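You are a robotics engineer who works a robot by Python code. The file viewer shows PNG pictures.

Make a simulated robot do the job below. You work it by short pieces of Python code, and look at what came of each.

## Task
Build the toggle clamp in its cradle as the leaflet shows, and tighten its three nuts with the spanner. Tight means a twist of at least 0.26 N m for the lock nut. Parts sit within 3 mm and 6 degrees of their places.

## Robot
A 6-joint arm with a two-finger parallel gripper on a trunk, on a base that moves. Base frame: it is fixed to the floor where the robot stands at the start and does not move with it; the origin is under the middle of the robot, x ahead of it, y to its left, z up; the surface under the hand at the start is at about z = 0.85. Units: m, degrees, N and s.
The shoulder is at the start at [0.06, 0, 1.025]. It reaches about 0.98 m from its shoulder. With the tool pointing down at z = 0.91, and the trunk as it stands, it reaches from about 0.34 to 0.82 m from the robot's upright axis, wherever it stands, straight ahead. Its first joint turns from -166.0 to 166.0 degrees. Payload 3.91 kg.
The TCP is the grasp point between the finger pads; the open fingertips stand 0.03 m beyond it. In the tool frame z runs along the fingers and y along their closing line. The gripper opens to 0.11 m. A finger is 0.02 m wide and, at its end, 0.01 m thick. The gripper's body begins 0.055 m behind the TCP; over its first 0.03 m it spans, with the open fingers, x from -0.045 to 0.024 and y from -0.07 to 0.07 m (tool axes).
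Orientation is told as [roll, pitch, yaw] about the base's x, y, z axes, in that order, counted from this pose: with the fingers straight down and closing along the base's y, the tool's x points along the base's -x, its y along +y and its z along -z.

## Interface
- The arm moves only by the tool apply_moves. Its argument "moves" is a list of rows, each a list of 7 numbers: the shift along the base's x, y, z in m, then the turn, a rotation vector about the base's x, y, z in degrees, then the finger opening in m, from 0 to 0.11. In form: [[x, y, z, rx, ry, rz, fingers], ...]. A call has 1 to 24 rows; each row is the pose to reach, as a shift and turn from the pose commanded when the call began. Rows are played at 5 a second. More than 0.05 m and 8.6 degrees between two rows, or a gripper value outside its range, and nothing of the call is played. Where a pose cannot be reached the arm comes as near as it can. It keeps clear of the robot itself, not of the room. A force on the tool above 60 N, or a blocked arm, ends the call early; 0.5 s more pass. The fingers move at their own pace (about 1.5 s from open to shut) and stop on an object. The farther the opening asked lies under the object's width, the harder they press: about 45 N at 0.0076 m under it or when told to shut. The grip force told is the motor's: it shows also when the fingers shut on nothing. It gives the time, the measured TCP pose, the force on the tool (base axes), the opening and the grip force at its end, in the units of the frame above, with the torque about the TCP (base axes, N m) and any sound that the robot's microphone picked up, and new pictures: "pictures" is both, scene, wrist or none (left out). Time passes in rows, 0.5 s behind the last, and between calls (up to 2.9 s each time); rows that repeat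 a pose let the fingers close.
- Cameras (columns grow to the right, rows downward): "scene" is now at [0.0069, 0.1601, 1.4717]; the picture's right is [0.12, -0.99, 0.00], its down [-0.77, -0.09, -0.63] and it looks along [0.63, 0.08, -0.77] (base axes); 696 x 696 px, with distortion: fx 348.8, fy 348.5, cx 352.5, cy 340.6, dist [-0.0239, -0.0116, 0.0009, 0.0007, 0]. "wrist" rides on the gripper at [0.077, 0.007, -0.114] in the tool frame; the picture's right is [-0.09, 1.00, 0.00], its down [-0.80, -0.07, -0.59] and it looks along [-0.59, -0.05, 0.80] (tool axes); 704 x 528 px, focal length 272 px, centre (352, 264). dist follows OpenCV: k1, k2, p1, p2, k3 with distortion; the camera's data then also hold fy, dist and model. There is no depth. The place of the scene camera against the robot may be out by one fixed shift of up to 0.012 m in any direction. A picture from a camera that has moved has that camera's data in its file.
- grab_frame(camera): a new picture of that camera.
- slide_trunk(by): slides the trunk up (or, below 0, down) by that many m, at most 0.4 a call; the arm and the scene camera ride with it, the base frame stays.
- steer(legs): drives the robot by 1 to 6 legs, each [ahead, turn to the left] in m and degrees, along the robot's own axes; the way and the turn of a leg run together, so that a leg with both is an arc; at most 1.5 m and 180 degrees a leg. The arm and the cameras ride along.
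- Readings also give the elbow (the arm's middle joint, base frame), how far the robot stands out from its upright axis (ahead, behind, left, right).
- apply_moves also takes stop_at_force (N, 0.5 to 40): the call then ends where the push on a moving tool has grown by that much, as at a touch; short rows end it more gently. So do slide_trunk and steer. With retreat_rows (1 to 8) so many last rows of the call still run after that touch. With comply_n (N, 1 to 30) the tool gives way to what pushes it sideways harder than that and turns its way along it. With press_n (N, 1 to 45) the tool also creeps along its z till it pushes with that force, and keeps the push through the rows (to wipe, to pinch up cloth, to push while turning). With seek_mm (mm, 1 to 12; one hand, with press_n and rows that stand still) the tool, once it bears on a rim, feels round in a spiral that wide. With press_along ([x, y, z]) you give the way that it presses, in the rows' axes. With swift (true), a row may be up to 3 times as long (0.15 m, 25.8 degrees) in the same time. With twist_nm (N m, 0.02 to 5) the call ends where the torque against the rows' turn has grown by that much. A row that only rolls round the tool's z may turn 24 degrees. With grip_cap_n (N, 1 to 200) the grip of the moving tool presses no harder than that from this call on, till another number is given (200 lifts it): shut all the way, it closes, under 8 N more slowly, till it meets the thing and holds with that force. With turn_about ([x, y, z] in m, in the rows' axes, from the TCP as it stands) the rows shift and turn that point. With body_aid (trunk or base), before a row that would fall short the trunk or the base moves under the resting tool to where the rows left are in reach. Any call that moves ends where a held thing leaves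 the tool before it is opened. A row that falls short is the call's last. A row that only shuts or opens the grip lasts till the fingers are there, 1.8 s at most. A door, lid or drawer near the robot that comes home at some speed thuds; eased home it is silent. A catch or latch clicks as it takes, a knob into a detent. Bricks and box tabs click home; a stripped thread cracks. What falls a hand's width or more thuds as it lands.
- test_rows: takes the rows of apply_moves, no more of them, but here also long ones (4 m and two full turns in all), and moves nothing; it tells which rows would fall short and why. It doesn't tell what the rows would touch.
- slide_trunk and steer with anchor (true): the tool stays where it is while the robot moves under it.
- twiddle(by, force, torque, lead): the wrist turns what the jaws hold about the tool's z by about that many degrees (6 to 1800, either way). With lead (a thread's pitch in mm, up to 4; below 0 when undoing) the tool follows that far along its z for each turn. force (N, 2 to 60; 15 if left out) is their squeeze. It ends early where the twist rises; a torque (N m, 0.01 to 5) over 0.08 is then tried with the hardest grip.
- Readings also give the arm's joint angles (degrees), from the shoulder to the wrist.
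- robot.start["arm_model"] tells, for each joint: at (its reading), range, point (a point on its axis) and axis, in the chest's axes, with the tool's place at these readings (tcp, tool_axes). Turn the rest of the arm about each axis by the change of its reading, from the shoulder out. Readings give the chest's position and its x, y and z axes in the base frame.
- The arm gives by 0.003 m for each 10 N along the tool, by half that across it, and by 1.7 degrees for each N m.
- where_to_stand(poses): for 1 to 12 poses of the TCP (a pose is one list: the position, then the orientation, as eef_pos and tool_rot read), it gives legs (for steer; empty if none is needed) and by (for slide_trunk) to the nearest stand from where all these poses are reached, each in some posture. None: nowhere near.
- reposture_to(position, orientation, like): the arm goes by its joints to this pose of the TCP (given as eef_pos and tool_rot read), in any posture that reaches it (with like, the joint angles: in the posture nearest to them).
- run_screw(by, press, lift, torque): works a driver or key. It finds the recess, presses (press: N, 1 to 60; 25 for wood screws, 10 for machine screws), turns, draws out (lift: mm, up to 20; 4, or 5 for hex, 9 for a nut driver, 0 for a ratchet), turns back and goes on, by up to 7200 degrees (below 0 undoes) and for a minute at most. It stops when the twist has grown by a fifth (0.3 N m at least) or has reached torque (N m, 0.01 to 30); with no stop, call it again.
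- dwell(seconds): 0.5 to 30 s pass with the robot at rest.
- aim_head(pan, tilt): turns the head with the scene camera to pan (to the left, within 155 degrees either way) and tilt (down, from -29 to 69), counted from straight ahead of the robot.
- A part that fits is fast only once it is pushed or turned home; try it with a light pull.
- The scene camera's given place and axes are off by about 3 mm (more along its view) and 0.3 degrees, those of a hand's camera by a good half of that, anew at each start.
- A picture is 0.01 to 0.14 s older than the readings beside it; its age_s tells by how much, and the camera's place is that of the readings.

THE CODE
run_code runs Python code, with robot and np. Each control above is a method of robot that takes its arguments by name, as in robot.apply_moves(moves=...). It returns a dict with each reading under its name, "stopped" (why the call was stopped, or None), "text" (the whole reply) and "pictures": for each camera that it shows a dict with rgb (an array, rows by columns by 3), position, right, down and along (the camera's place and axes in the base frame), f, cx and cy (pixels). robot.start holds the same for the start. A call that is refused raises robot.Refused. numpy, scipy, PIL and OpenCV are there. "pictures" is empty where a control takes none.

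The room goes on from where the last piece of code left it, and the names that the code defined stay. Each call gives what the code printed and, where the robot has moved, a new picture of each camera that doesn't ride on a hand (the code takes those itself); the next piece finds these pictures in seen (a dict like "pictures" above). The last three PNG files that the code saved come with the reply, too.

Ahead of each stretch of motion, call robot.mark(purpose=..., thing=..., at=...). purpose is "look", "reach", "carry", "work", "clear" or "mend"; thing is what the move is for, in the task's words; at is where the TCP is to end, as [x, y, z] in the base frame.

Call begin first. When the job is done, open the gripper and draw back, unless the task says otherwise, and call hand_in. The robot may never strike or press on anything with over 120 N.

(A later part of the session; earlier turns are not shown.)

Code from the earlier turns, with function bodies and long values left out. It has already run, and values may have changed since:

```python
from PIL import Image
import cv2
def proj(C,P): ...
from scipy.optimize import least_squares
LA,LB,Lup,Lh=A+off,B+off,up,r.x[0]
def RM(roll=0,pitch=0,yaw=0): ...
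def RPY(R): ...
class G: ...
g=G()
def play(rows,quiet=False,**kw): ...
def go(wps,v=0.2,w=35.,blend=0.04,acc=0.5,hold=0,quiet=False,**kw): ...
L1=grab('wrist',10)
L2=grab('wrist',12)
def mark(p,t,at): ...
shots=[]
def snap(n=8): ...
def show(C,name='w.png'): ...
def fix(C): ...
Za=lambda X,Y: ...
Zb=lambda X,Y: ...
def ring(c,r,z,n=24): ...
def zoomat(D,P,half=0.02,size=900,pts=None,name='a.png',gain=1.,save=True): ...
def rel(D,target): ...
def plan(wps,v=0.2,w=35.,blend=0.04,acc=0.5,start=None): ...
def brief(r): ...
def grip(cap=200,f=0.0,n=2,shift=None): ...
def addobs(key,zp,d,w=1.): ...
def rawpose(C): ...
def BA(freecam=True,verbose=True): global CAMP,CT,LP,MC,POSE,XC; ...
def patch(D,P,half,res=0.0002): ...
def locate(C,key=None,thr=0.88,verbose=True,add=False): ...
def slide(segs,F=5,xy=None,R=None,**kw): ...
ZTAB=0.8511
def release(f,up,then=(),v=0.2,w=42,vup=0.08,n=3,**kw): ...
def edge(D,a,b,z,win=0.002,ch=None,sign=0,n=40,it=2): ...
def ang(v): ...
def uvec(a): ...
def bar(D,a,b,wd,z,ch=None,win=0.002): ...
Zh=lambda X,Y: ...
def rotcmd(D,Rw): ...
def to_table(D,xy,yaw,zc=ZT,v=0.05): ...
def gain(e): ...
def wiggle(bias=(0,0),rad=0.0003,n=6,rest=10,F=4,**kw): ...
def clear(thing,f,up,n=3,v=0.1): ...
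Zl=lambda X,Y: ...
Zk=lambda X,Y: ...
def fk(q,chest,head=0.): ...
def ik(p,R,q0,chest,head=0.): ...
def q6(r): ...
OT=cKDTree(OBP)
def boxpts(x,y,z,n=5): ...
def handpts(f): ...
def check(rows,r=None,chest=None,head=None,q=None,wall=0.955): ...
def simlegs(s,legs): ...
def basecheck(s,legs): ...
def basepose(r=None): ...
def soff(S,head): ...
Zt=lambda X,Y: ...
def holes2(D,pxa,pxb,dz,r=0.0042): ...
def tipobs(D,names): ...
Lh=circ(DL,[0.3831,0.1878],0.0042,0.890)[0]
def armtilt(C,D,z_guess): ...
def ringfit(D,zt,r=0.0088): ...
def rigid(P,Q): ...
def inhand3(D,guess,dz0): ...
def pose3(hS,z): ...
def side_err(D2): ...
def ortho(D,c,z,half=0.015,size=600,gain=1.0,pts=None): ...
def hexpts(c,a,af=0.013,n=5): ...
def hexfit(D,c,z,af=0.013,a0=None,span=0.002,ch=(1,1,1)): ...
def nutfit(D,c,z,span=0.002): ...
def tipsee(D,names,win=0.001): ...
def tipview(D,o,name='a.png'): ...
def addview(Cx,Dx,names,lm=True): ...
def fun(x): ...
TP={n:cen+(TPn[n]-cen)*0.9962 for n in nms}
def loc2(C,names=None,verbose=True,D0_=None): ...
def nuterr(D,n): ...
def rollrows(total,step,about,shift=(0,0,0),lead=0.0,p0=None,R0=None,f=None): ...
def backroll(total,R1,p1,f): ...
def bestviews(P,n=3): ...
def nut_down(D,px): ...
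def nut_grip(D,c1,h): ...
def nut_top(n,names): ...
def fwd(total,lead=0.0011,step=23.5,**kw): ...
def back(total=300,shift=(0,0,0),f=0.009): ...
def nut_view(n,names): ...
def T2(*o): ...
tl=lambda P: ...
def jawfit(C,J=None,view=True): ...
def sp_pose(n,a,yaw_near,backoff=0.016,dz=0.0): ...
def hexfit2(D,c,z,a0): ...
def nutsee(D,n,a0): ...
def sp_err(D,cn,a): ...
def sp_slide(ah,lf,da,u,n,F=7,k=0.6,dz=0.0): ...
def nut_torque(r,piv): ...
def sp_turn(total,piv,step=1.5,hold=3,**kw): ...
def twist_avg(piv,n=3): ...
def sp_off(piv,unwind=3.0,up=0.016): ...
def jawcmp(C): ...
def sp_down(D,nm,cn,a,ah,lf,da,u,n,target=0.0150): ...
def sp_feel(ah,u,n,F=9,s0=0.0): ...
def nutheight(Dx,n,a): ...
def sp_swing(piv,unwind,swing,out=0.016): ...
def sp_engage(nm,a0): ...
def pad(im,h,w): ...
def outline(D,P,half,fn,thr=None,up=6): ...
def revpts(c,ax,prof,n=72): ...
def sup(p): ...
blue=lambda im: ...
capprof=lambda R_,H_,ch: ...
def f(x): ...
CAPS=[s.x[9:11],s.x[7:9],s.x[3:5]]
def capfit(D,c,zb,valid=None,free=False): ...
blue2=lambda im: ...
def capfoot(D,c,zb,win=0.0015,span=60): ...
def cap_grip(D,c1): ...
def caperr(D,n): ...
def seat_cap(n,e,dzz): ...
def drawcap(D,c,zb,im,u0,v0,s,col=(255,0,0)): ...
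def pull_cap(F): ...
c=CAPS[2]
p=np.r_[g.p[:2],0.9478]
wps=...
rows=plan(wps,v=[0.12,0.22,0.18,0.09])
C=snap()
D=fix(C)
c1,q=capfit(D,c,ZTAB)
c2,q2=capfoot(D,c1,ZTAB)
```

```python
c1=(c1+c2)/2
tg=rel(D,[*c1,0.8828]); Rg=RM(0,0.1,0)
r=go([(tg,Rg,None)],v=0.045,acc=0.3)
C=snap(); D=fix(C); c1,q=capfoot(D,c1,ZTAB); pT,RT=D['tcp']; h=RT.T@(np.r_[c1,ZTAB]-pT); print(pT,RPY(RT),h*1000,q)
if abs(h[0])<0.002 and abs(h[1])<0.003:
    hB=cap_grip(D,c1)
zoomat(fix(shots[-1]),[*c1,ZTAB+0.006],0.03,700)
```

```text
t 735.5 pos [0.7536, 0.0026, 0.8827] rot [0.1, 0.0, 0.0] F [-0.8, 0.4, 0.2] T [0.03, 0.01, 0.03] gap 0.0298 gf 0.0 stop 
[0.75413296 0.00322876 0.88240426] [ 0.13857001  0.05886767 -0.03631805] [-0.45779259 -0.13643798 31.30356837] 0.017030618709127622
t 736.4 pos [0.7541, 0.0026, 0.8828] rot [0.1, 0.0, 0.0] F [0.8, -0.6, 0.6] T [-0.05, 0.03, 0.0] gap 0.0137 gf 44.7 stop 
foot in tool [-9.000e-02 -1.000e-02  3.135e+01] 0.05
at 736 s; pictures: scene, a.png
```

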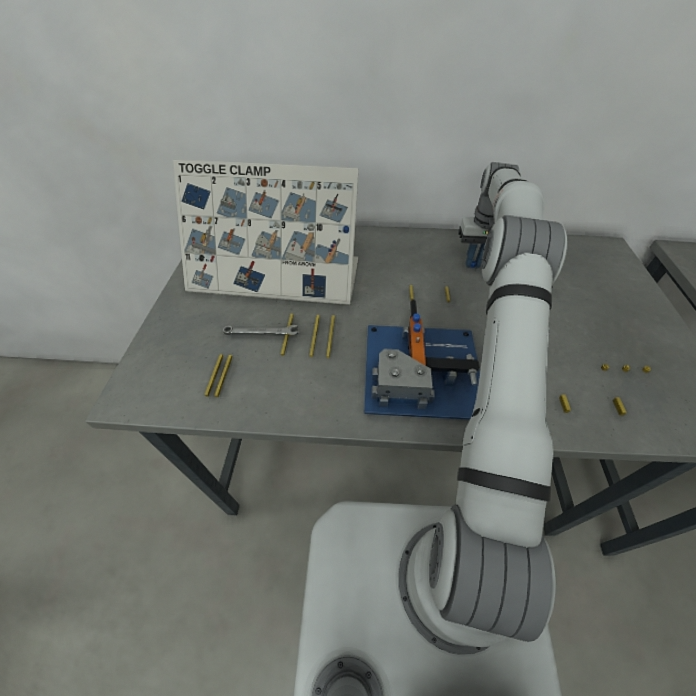

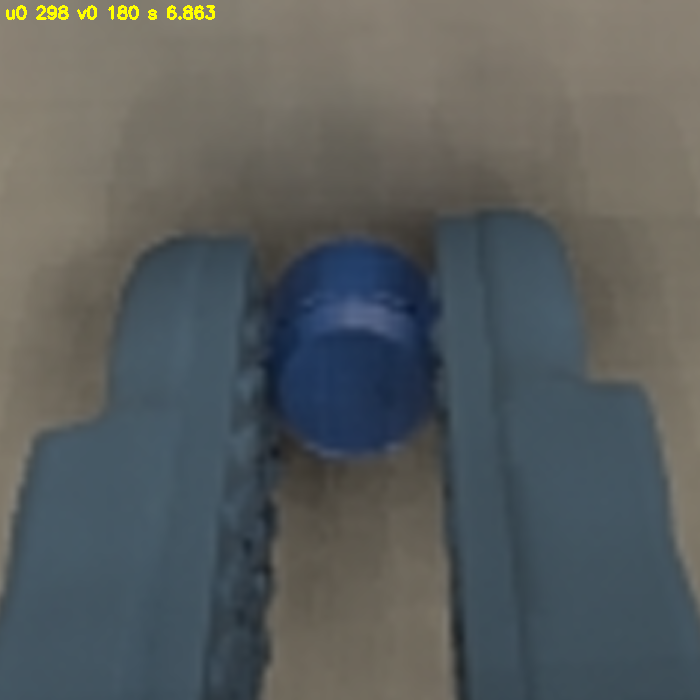

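```python
T=TP['P1']; mark('carry','blue cap',[T[0],T[1],0.944])
p=g.p.copy(); Rg=RM(0,0,-1)
wps=[(p+[0,0,0.03],None,None),([p[0]-0.05,p[1]+0.028,0.975],None,None),([T[0]+0.012,T[1]-0.007,0.99],Rg,None),([T[0],T[1],0.98],None,None),([T[0],T[1],0.9592],None,None)]
rows=plan(wps,v=[0.12,0.2,0.22,0.08,0.05]); check(rows)
r=play(rows)
C=snap(); D=loc2(C,['A','B','C']); e,dzz=caperr(D,'P1'); show(C); Dsp=D
Image.fromarray(ortho(D,TP['P1'],0.912,0.01,500,pts=[TP['P1']])).save('a.png')
```

```text
{'-ikerr': (-0.0, 15), 'elbow': (42.137, 0), '-elbow': (-123.404, 15), 'upper': (0.339, 0), 'wall': (0.149, 0), 'fore': (0.225, 6), 'wrist': (0.205, 7), 'fing': (0.202, 8), 'body': (0.16, 8), 'z body': (0.094, 0), 'cam': (0.246, 6), 'z cam': (0.139, 0)} q [ -6.   8. 123.   0.  48.   6.]
t 739.9 pos [0.4262, 0.1876, 0.9576] rot [0.4, 0.0, -1.1] F [-0.2, 0.3, -0.3] T [0.0, -0.01, 0.02] gap 0.0137 gf 44.9 stop 
loc2 ['A', 'B', 'C'] res px [0.11 0.1  0.2 ] shift [ 0.24  0.32 -0.41] tcp [0.42635 0.18774 0.9573 ] [ 0.34  0.   -0.73]
err [ 0.56 -1.41] foot above tip 4.84, above plate 13.96
at 740 s; pictures: scene, w.png, a.png
```

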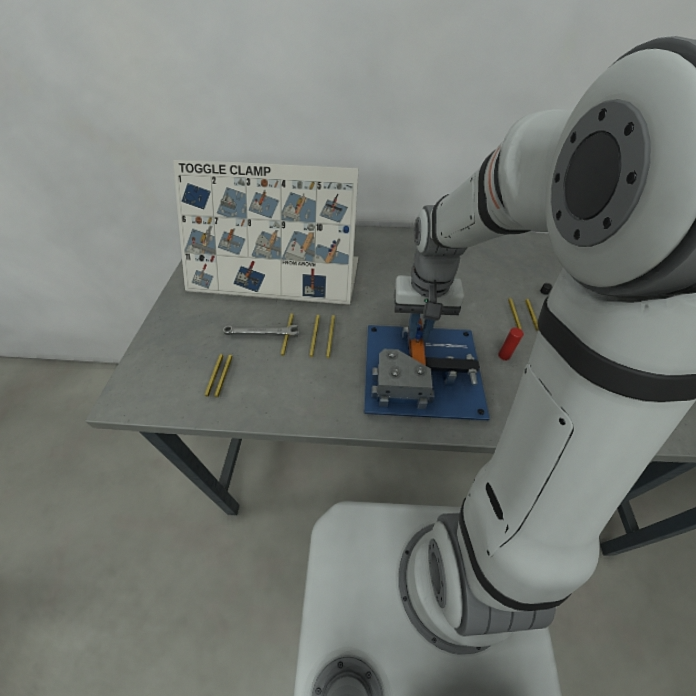

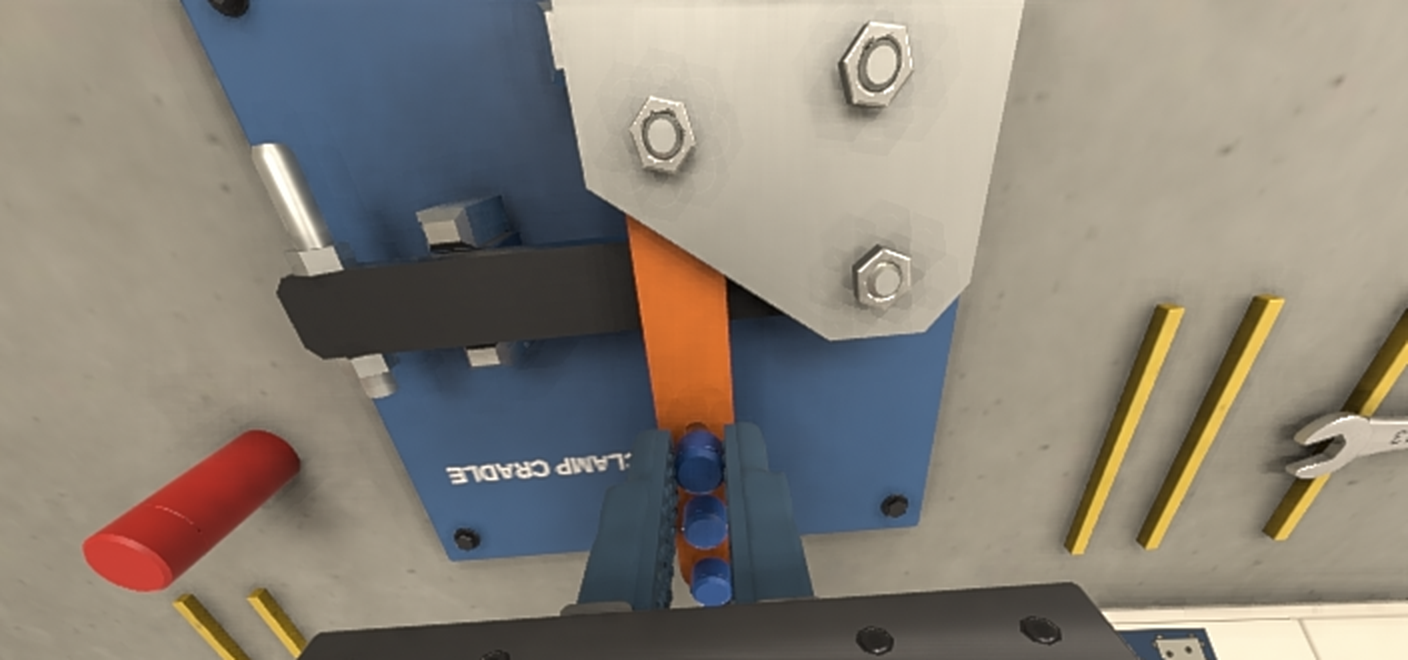

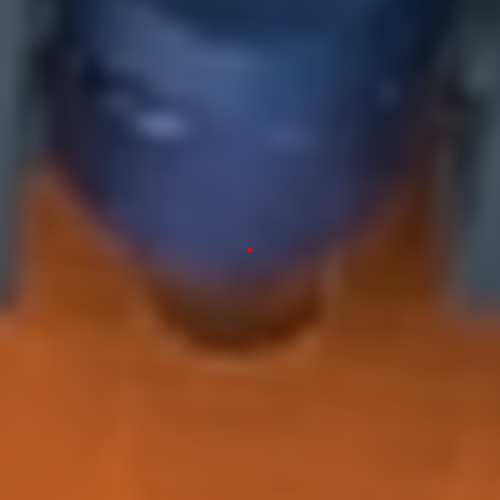

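```python
r=seat_cap('P1',np.array([0.0003,-0.0006]),dzz)
C=snap(); D=loc2(C,['A','B','C']); e,dzz=caperr(D,'P1'); zoomat(D,TP['P2'],0.045,800)
```

```text
t 742.5 pos [0.4264, 0.1865, 0.9448] rot [0.4, 0.0, -1.1] F [0.4, -0.1, 1.3] T [-0.02, 0.03, 0.01] gap 0.0137 gf 44.7 stop stopped in row 10: the force on the tool changed by as much as was ask
t 744.1 pos [0.4262, 0.1873, 0.9445] rot [0.2, -0.4, -1.1] F [1.4, 0.0, 17.0] T [-0.03, -0.01, -0.01] gap 0.0137 gf 45.1 stop 
    mean force: [0.83, -0.11, 18.29] | heard: snap
loc2 ['A', 'B', 'C'] res px [0.18 0.05 0.16] shift [ 0.09  0.23 -0.85] tcp [0.42727 0.18667 0.94349] [ 0.27 -0.37 -0.7 ]
err [-0.56 -0.3 ] foot above tip -8.97, above plate 0.14
at 744 s; pictures: scene, a.png
```

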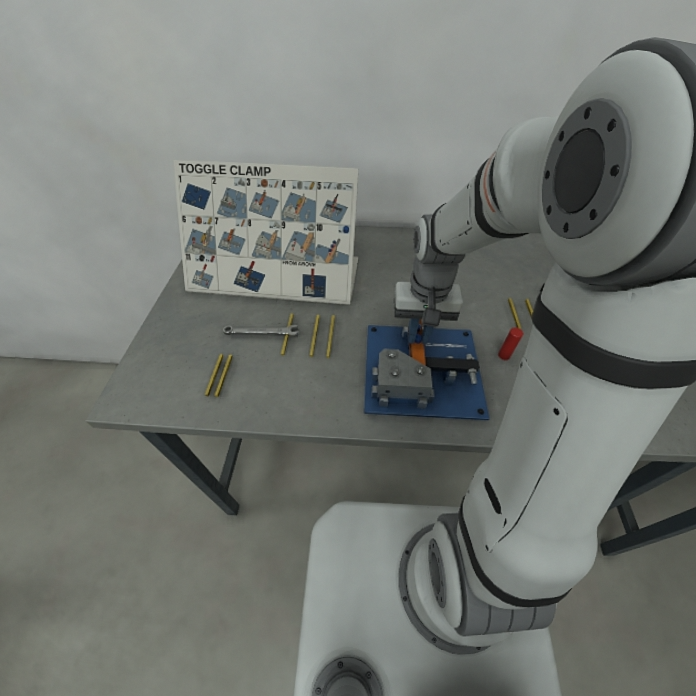

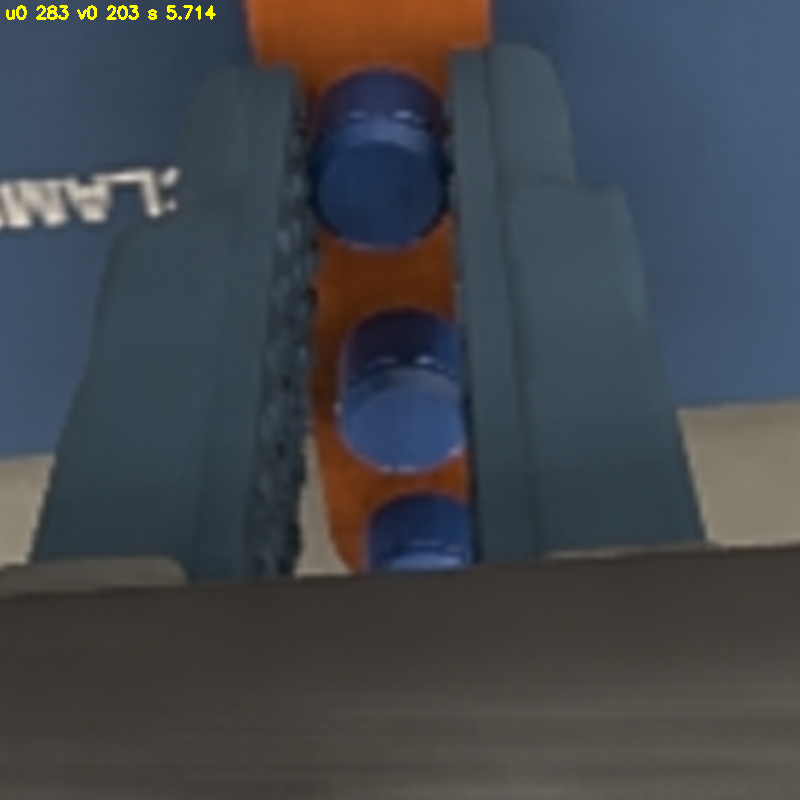

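```python
p=g.p.copy(); zn=p[2]+18.3*0.00041
r=play([(np.r_[p[:2],z],g.R,g.f) for z in [(p[2]+zn)/2,zn,zn+0.0016,zn+0.0016,zn+0.0016]]); print(zn)
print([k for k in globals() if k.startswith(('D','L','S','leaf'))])
import os; print(sorted(os.listdir('.'))[:80])
```

```text
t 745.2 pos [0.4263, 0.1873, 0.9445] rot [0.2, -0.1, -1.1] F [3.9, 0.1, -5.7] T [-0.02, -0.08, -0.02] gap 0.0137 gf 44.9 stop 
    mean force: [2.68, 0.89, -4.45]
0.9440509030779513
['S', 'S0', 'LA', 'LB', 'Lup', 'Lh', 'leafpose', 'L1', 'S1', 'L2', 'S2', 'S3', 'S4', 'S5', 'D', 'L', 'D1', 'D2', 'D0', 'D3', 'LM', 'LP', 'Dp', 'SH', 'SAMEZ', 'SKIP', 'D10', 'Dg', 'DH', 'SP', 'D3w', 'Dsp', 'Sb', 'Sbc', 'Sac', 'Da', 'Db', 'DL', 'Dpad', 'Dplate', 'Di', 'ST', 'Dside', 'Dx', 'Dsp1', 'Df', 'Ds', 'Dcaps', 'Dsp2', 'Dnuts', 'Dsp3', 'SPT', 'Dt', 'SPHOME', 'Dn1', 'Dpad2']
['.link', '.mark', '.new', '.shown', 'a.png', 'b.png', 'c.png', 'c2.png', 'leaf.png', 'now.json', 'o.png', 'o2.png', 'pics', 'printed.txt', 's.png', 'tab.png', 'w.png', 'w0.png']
at 745 s; pictures: scene
```

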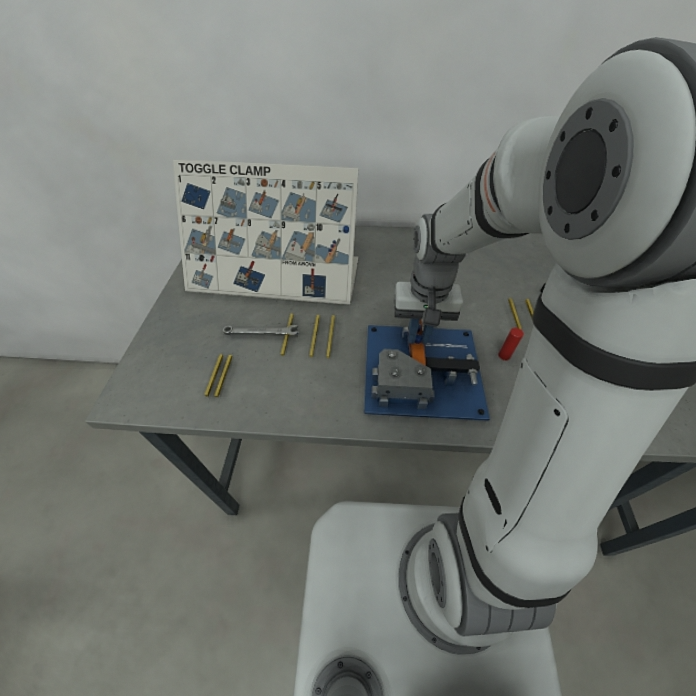

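```python
import os
print(os.getcwd(), Image.open('leaf.png').size)
print(len(shots))
Image.open('leaf.png').save('a.png')
```

```text
/workdir/runs/start0 (1955, 864)
188
at 745 s; pictures: a.png
```

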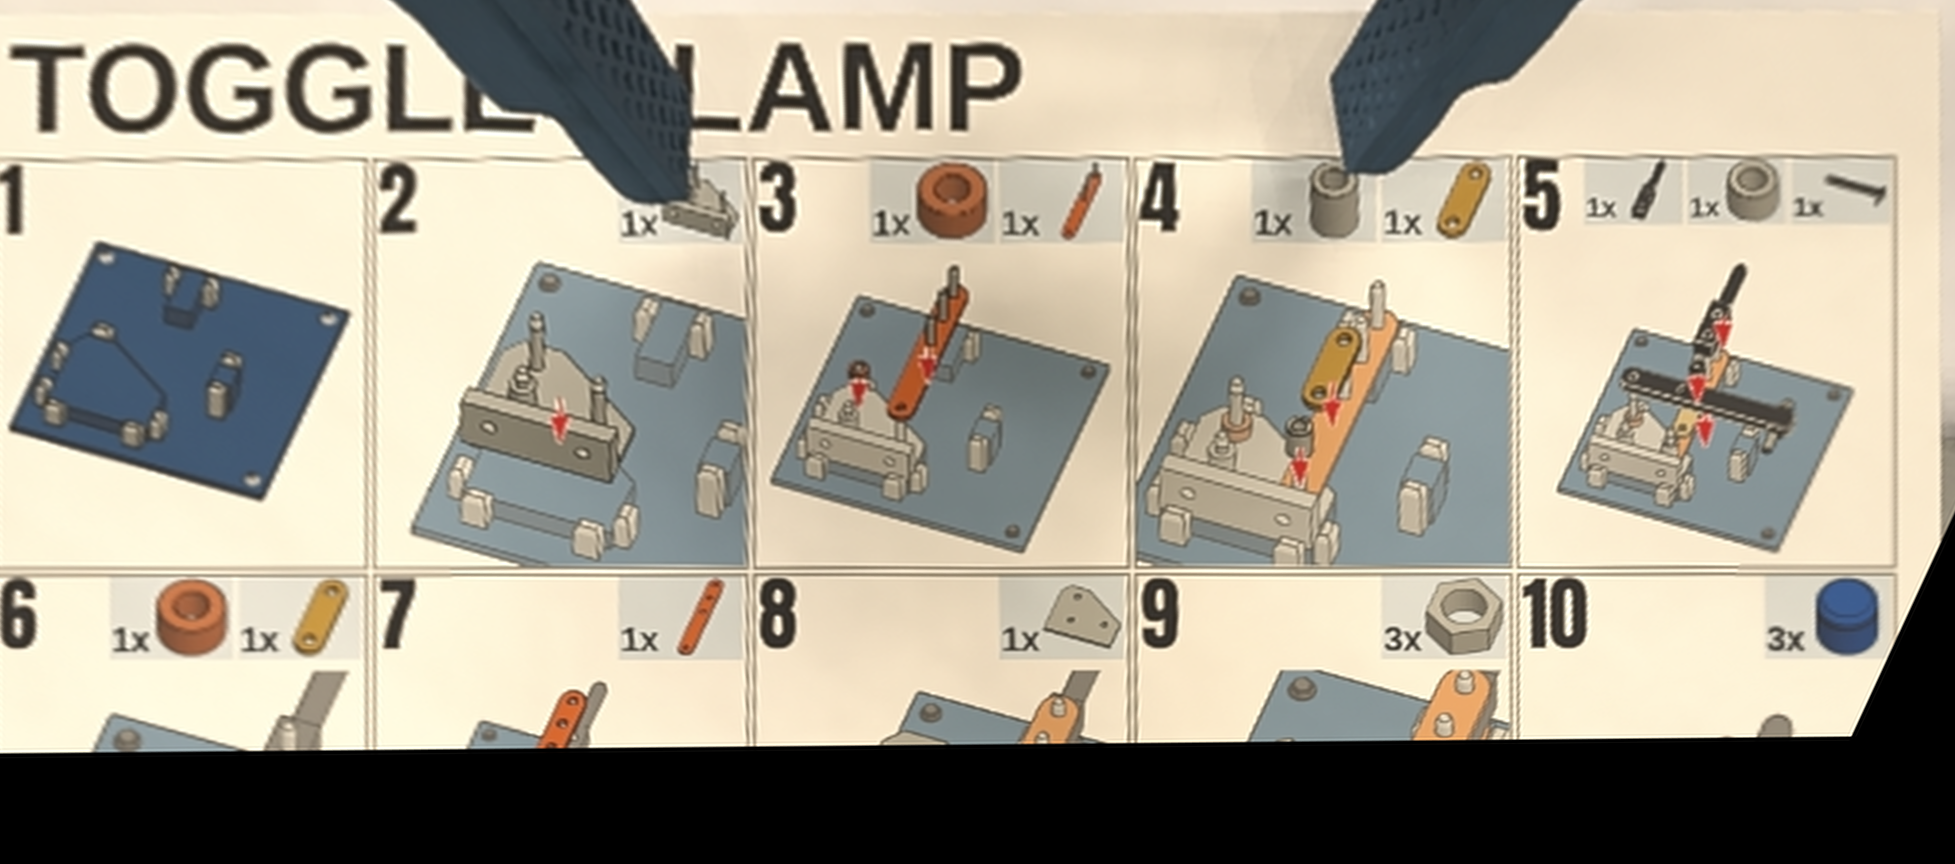

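```python
for k in ['L1','L2','S1','S2','S3','S4','S5','S0']:
    v=globals()[k]; print(k,type(v), list(v.keys())[:6] if isinstance(v,dict) else np.shape(v))
print(LA,LB,Lup,Lh)
# views that see the leaflet's lower-left panel
P11=LA+0.12*(LB-LA)+Lup*0.04
cands=[]
for i,c in enumerate(shots):
    d=P11-c['position']; z=d@c['along']
    if z>0.03:
        u,v=proj(c,P11)[0]
        if 0<u<704 and 0<v<300: cands.append((round(float(np.linalg.norm(d)),3),i,int(u),int(v)))
print(sorted(cands)[:10])
```

```text
L1 <class 'dict'> ['position', 'right', 'down', 'along', 'f', 'cx']
L2 <class 'dict'> ['position', 'right', 'down', 'along', 'f', 'cx']
S1 <class 'dict'> ['position', 'right', 'down', 'along', 'f', 'cx']
S2 <class 'dict'> ['position', 'right', 'down', 'along', 'f', 'cx']
S3 <class 'dict'> ['position', 'right', 'down', 'along', 'f', 'cx']
S4 <class 'dict'> ['position', 'right', 'down', 'along', 'f', 'cx']
S5 <class 'dict'> ['position', 'right', 'down', 'along', 'f', 'cx']
S0 <class 'dict'> ['position', 'right', 'down', 'along', 'f', 'cx']
[0.6182325  0.74561145 0.85      ] [0.58761444 0.32728805 0.85      ] [ 0.49897473 -0.03652111  0.86584665] [0.38303056 0.18750273]
[(0.472, 39, 622, 276), (0.473, 38, 622, 277), (0.488, 37, 607, 254)]
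at 745 s; pictures: none, as the robot has not moved
```

```python
ee=(LB-LA)/np.linalg.norm(LB-LA)
def leafrect(C,a0,a1,h0,h1,s=5000):
    A_,H_=np.meshgrid(np.arange(a0,a1,1/s),np.arange(h1,h0,-1/s))
    P=LA+A_[...,None]*ee+H_[...,None]*Lup
    uv=proj(C,P.reshape(-1,3)).astype(np.float32).reshape(*A_.shape,2)
    return cv2.remap(C['rgb'],uv[...,0],uv[...,1],cv2.INTER_CUBIC)
Image.fromarray(leafrect(L2,0,0.42,0,0.2,4500)).save('a.png')
Image.fromarray(leafrect(L1,0,0.42,0,0.2,4500)).save('b.png')
```

```text
at 745 s; pictures: a.png, b.png
```

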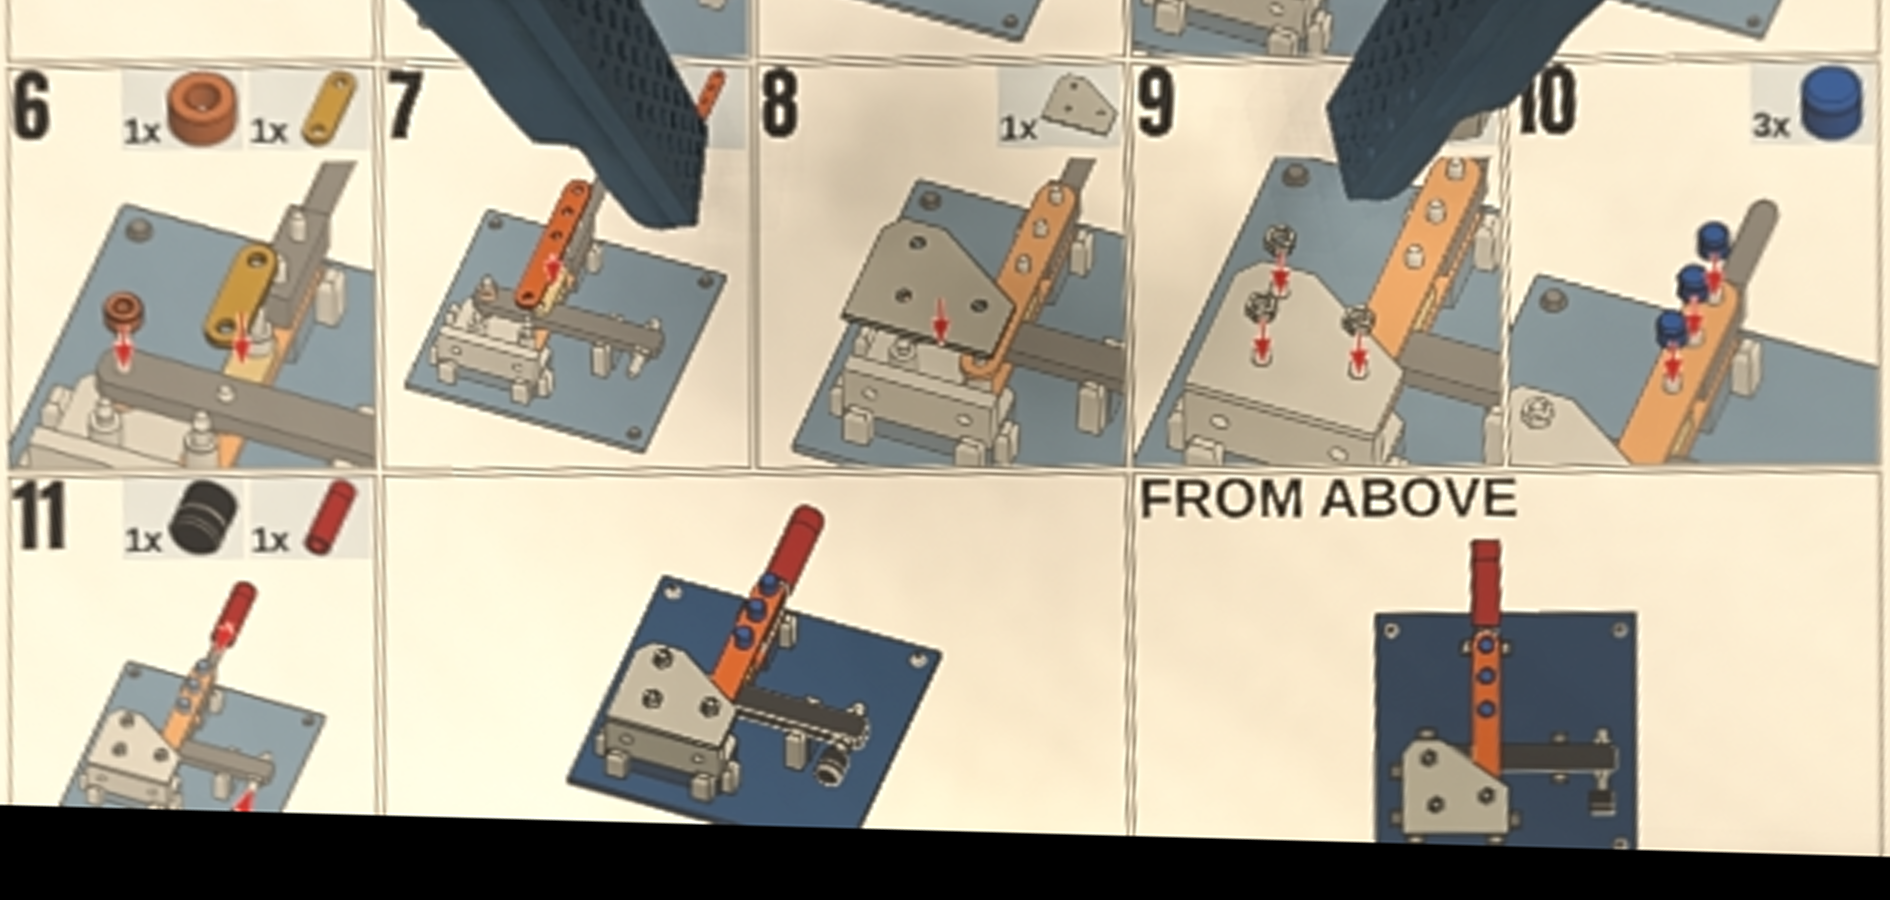

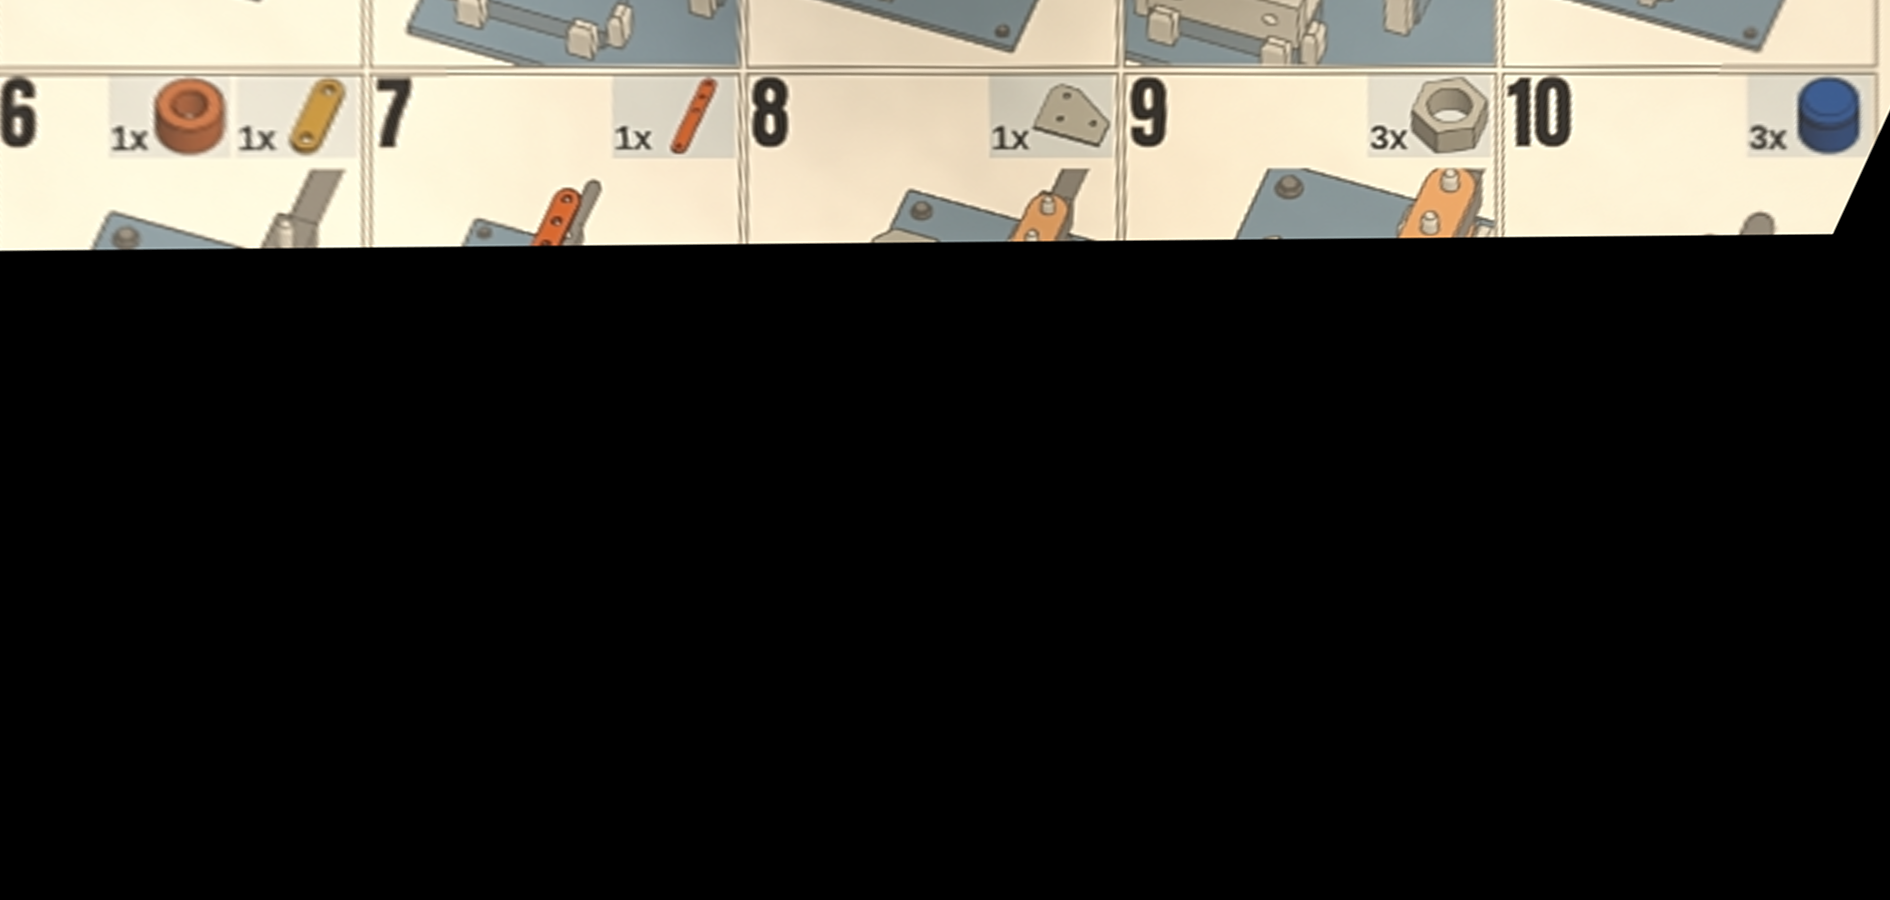

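```python
a=leafrect(L2,0.02,0.085,0.07,0.096,14000); b=leafrect(L2,0.295,0.375,0.008,0.085,11000); c=leafrect(L2,0.16,0.21,0.018,0.055,18000)
W=max(a.shape[1],c.shape[1]); im=np.zeros((max(a.shape[0]+c.shape[0],b.shape[0]),W+b.shape[1],3),np.uint8)
im[:a.shape[0],:a.shape[1]]=a; im[a.shape[0]:a.shape[0]+c.shape[0],:c.shape[1]]=c; im[:b.shape[0],W:]=b
Image.fromarray(im).save('a.png')
PAD=np.array([0.658,-0.164,0.862]); ids=bestviews(PAD,4); print(ids)
Image.fromarray(np.hstack([zoomat(fix(shots[i]),PAD,0.028,450,gain=2.0,save=False) for i in ids])).save('b.png')
SPN=np.array([0.355,0.078,0.896]); ids2=bestviews(SPN,8); print(ids2)
ims=[zoomat(fix(shots[i]),SPN,0.04,450,save=False) for i in ids2]
Image.fromarray(np.vstack([np.hstack(ims[:4]),np.hstack(ims[4:])])).save('c.png')
```

```text
[61, 62, 60, 15]
[141, 45, 166, 19, 20, 167, 164, 165]
at 745 s; pictures: a.png, b.png, c.png
```

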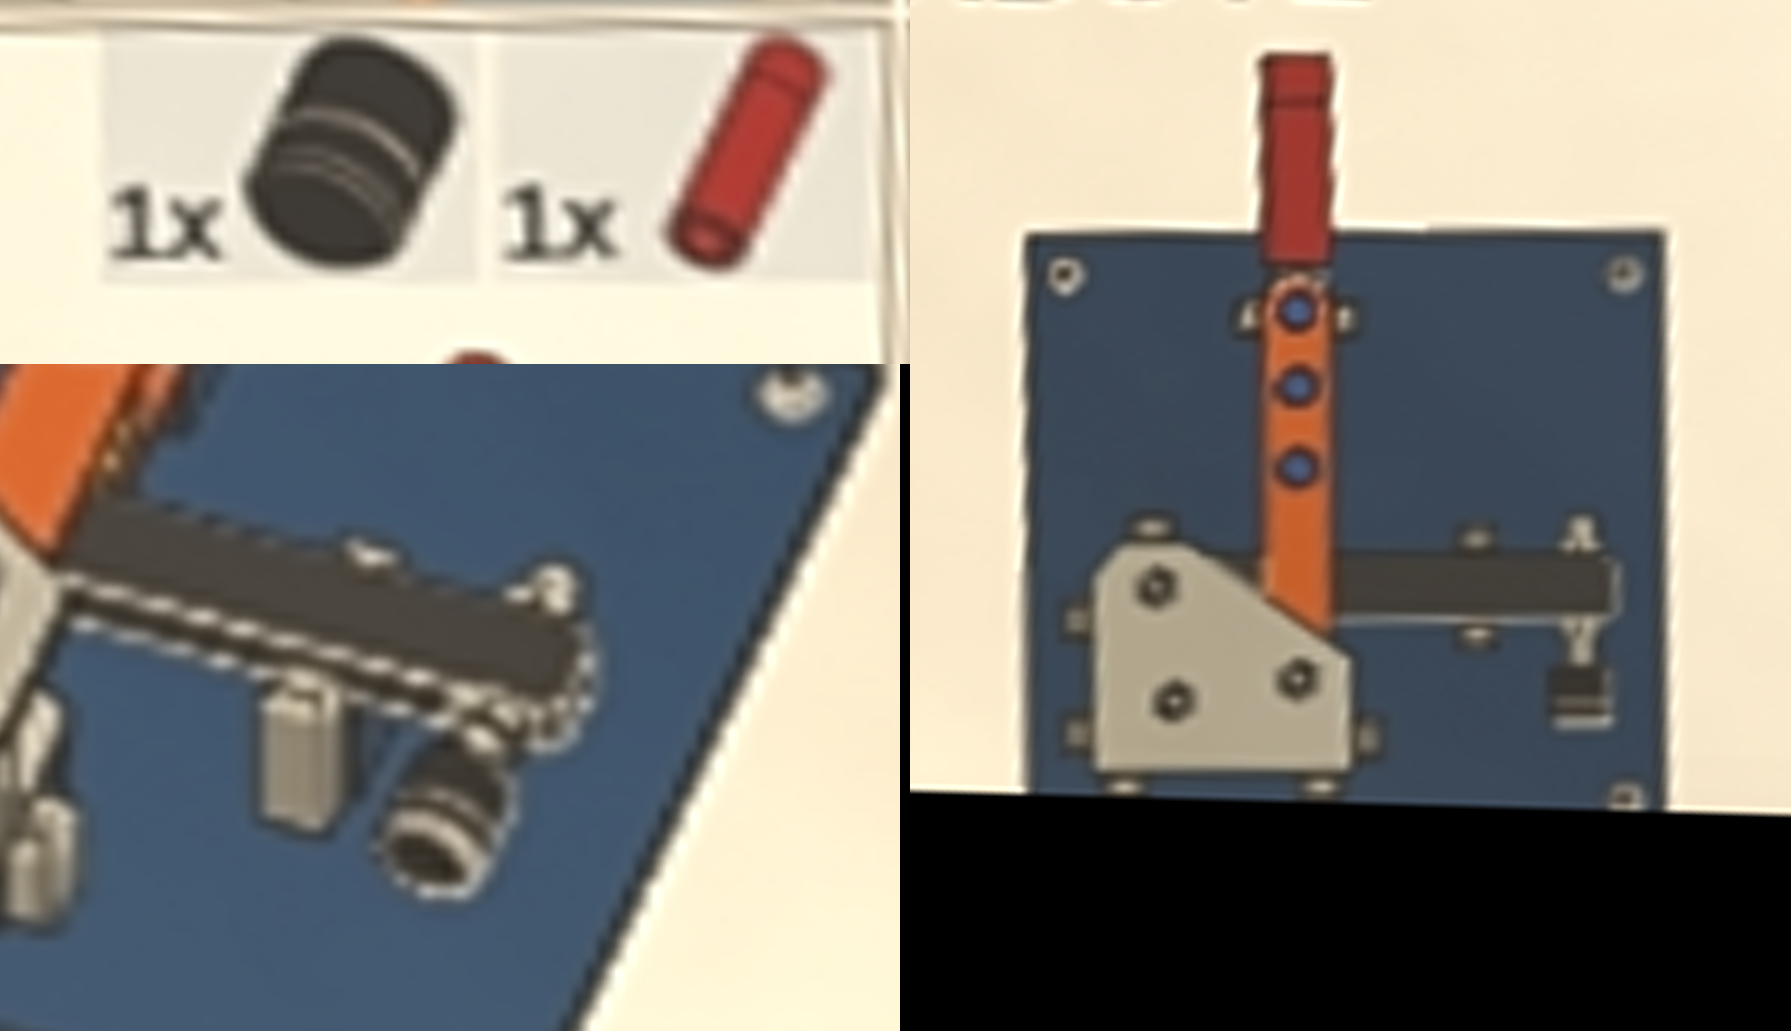

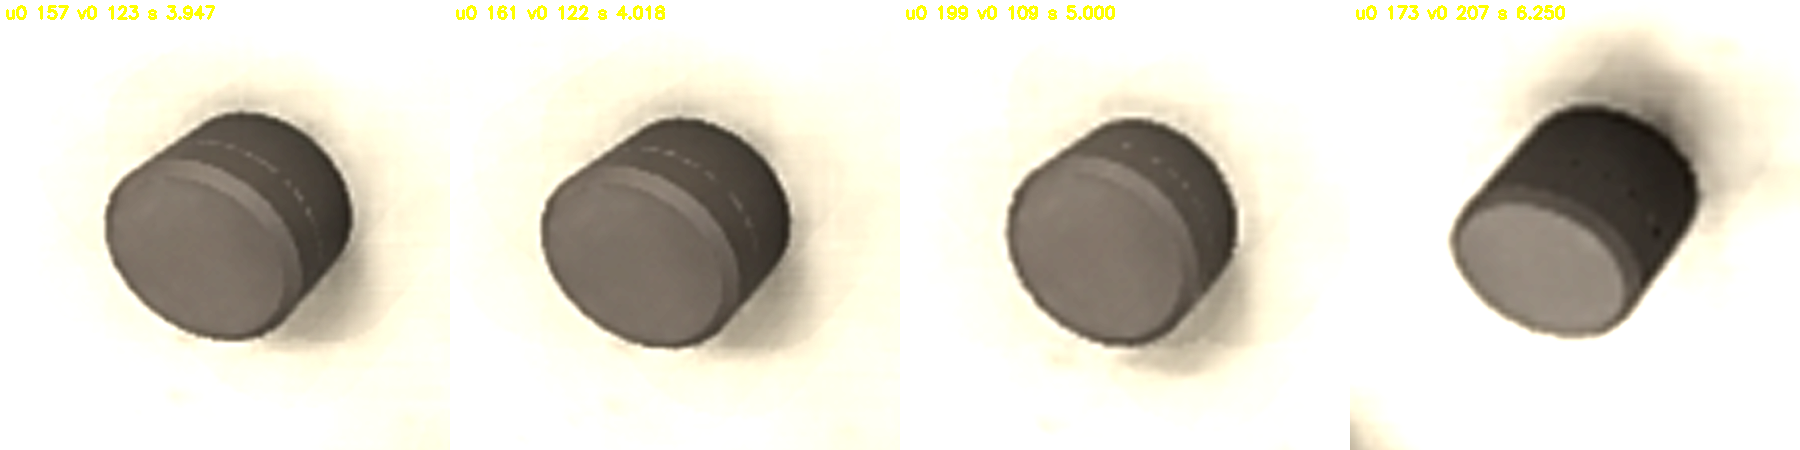

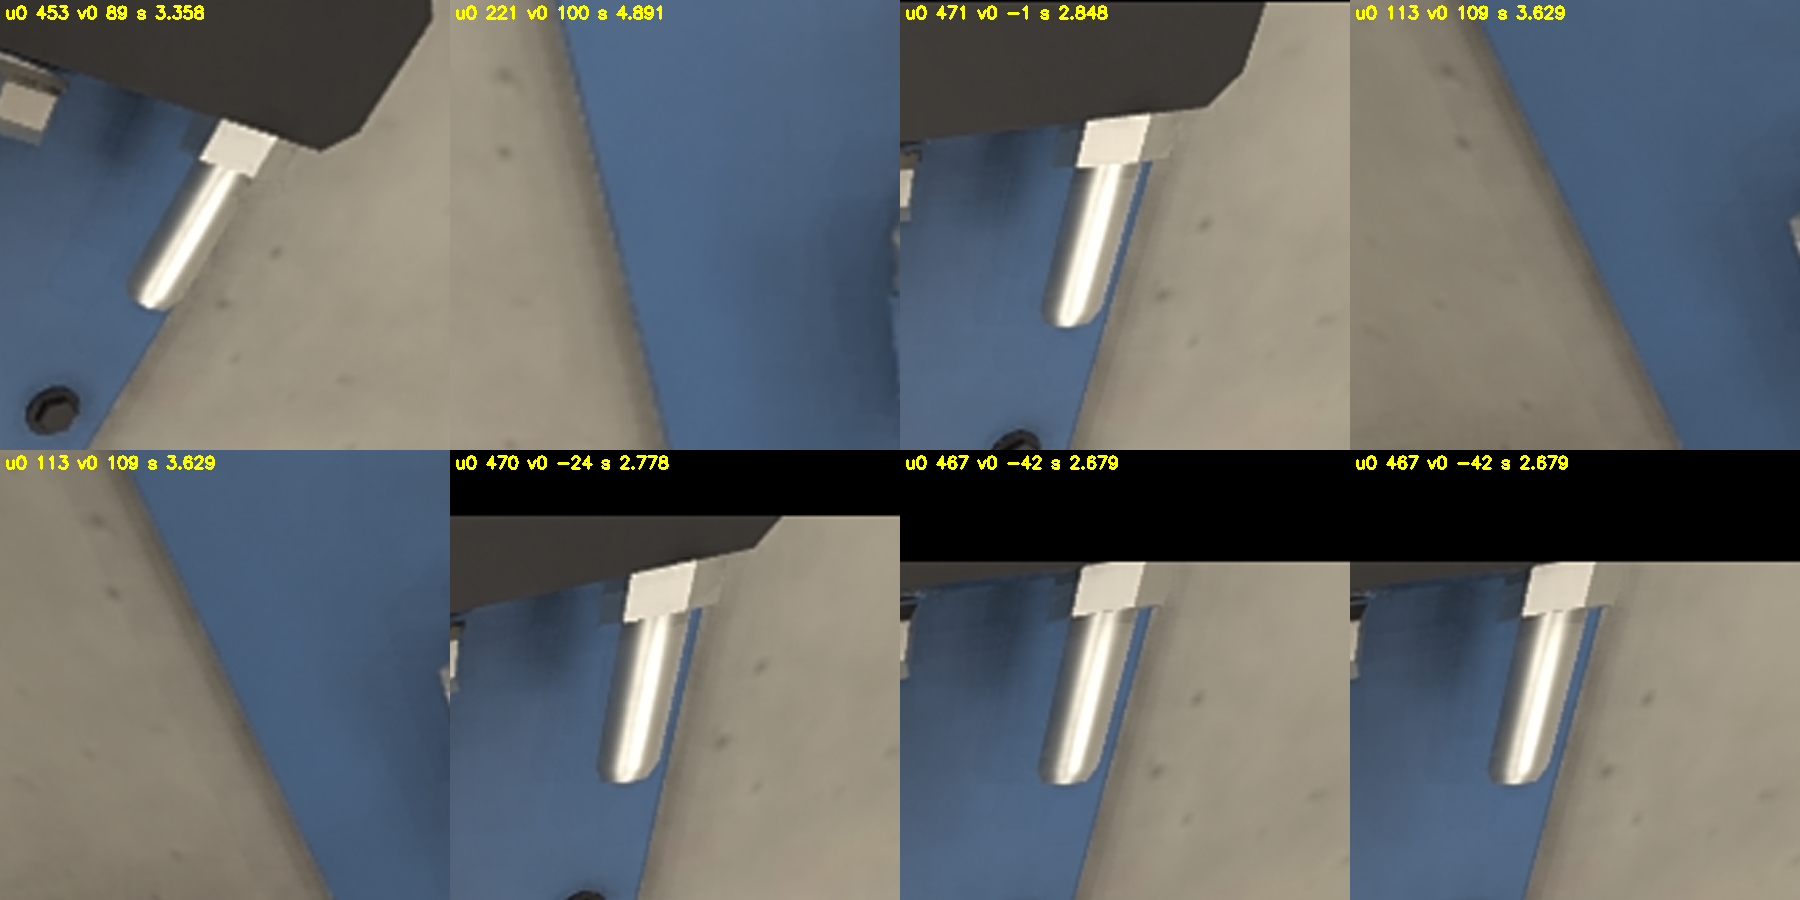

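```python
print(g.last['text']); print(robot.start['arm_model']); print(OT.data.min(0),OT.data.max(0),len(OT.data))
```

```text
t: 745.2
eef_pos: [0.4263, 0.1873, 0.9445]
tool_rot: [0.2, -0.1, -1.1]
force: [3.9, 0.1, -5.7]
mean force: [2.68, 0.89, -4.45]
torque: [-0.02, -0.08, -0.02]
finger_gap: 0.0137
finger_force: 44.9
joint angles: [-5.8, 9.5, 0.0, 124.6, 0.3, 45.7, 6.1]
elbow: [0.1343, 0.1603, 1.3793]
joints allow a turn about the tool's z of: [160.0, -180.0]
trunk travel left (down, up): [-0.417, 0.193]
robot x, y, heading: [-0.0277, 0.1513, -0.6]
stands out: [0.504, 0.26, 0.263, 0.263]
chest position: [-0.0256, 0.1499, 0.9916]
chest axes: [[0.9999, -0.0101, -0.0006], [0.0101, 0.9999, -0.0001], [0.0006, 0.0001, 1.0]]
head pan, tilt: [3.1, 49.9]
{'at': [-19.4, -3.88, 0.0, 113.2, 0.0, 70.68, 19.4], 'range': [[-164.0, 164.0], [-84.0, 118.0], [0.0, 0.0], [2.0, 147.0], [-164.0, 164.0], [-115.0, 115.0], [-172.0, 172.0]], 'point': [[0.06, 0.0, -0.1598], [0.06, 0.0, 0.0002], [0.0523, -0.0027, 0.1199], [0.07, 0.0035, 0.4018], [0.1872, 0.0448, 0.3983], [0.4111, 0.1236, 0.3151], [0.4111, 0.1236, 0.2451]], 'axis': [[0.0, 0.0, -1.0], [-0.3322, 0.9432, 0.0], [0.0, 0.0, 0.0], [-0.3322, 0.9432, 0.0], [0.8901, 0.3135, -0.3309], [-0.3322, 0.9432, 0.0], [0.0, 0.0, -1.0]], 'slides': [False, False, False, False, False, False, False], 'tcp': [0.4111, 0.1236, 0.1101], 'tool_axes': [[-1.0, 0.0, 0.0], [0.0, 1.0, 0.0], [0.0, 0.0, -1.0]]}
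[0.58757374 0.31271595 0.85      ] [0.8097141  0.74561145 1.11061984] 1635
at 745 s; pictures: none, as the robot has not moved
```

```python
dark=lambda im:-im.sum(2)/3
def cylfit(Ds,c0,dims,fn,thr,half,zc,free=True,valid=None):
    os_=[sup(outline(D,[c0[0],c0[1],zc],half,fn,thr(D) if callable(thr) else thr)) for D in Ds]
    f=lambda x:np.concatenate([(sup(proj(D,revpts(np.r_[x[:2],ZTAB],[0,0,1],capprof(*(x[2:] if free else dims)))))-o)[slice(None) if valid is None else valid] for D,o in zip(Ds,os_)])
    s=least_squares(f,np.r_[c0[:2],dims] if free else np.array(c0[:2]),x_scale=1e-3,loss='soft_l1',f_scale=0.3); return s.x,np.abs(s.fun).mean()
for i in [61,62,60,15]:
    print(i,cylfit([fix(shots[i])],PAD,[0.011,0.022,0.0015],dark,-85,0.022,0.862))
RG=np.array([0.447,-0.010,0.89]); ids=bestviews(RG,8); print(ids)
red=lambda im:(im[...,0]-im[...,1])/(im.sum(2)+30)
for i in ids+[len(shots)-2]:
    try: print(i,cylfit([fix(shots[i])],RG,[0.013,0.075,0.001],red,0.2,0.05,0.89))
    except Exception as ex: print(i,ex)
TG=np.array([0.535,0.185,0.896]); ids3=[i for i in bestviews(TG,60) if i>95][:8]; print(ids3)
ims=[zoomat(fix(shots[i]),TG,0.045,450,save=False,gain=1.5) for i in ids3]
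Image.fromarray(np.vstack([np.hstack(ims[:4]),np.hstack(ims[4:])])).save('c.png')
```

```text
61 (array([ 0.6597454 , -0.16386488,  0.01258061,  0.02821224,  0.01257774]), np.float64(0.9695656249341038))
62 (array([ 0.66064512, -0.16588915,  0.01275613,  0.02982802,  0.01400616]), np.float64(0.9331711352825551))
60 (array([ 0.65982521, -0.16517439,  0.01231132,  0.03058316,  0.01570717]), np.float64(0.6025984683265249))
15 (array([ 0.66394076, -0.16928271,  0.00918758,  0.02827479, -0.00093912]), np.float64(0.388366807703757))
[9, 8, 7, 6, 45, 24, 84, 181]
9 (array([ 0.44371827, -0.01091819,  0.01098674,  0.07745869, -0.00150312]), np.float64(0.9791290764016775))
8 (array([ 0.44411016, -0.01077378,  0.01132272,  0.07720095, -0.00127549]), np.float64(1.1227007801292181))
7 (array([ 0.44817693, -0.01069375,  0.01354654,  0.07486411,  0.01560773]), np.float64(6.632465498550143))
6 (array([ 0.44610267, -0.01087734,  0.0124339 ,  0.0764072 , -0.00055593]), np.float64(0.21646501155801834))
45 (array([ 0.44721113, -0.01070048,  0.01186608,  0.07666021, -0.00070582]), np.float64(0.09765025792302268))
24 (array([ 0.44641593, -0.0095451 ,  0.01262188,  0.07768967,  0.00152222]), np.float64(0.13515754853532644))
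84 (array([ 4.46377581e-01, -1.17415071e-02,  1.20050531e-02,  7.68691342e-02,
       -4.28975805e-04]), np.float64(0.12493726139984296))
181 (array([ 0.44614295, -0.01225937,  0.01258383,  0.07769425,  0.00152397]), np.float64(0.11919492571386936))
186 (array([ 0.44628016, -0.01141139,  0.01245583,  0.07746252,  0.00127399]), np.float64(0.12438992642152846))
[136, 137, 138, 122, 131, 119, 120, 121]
at 745 s; pictures: c.png
```

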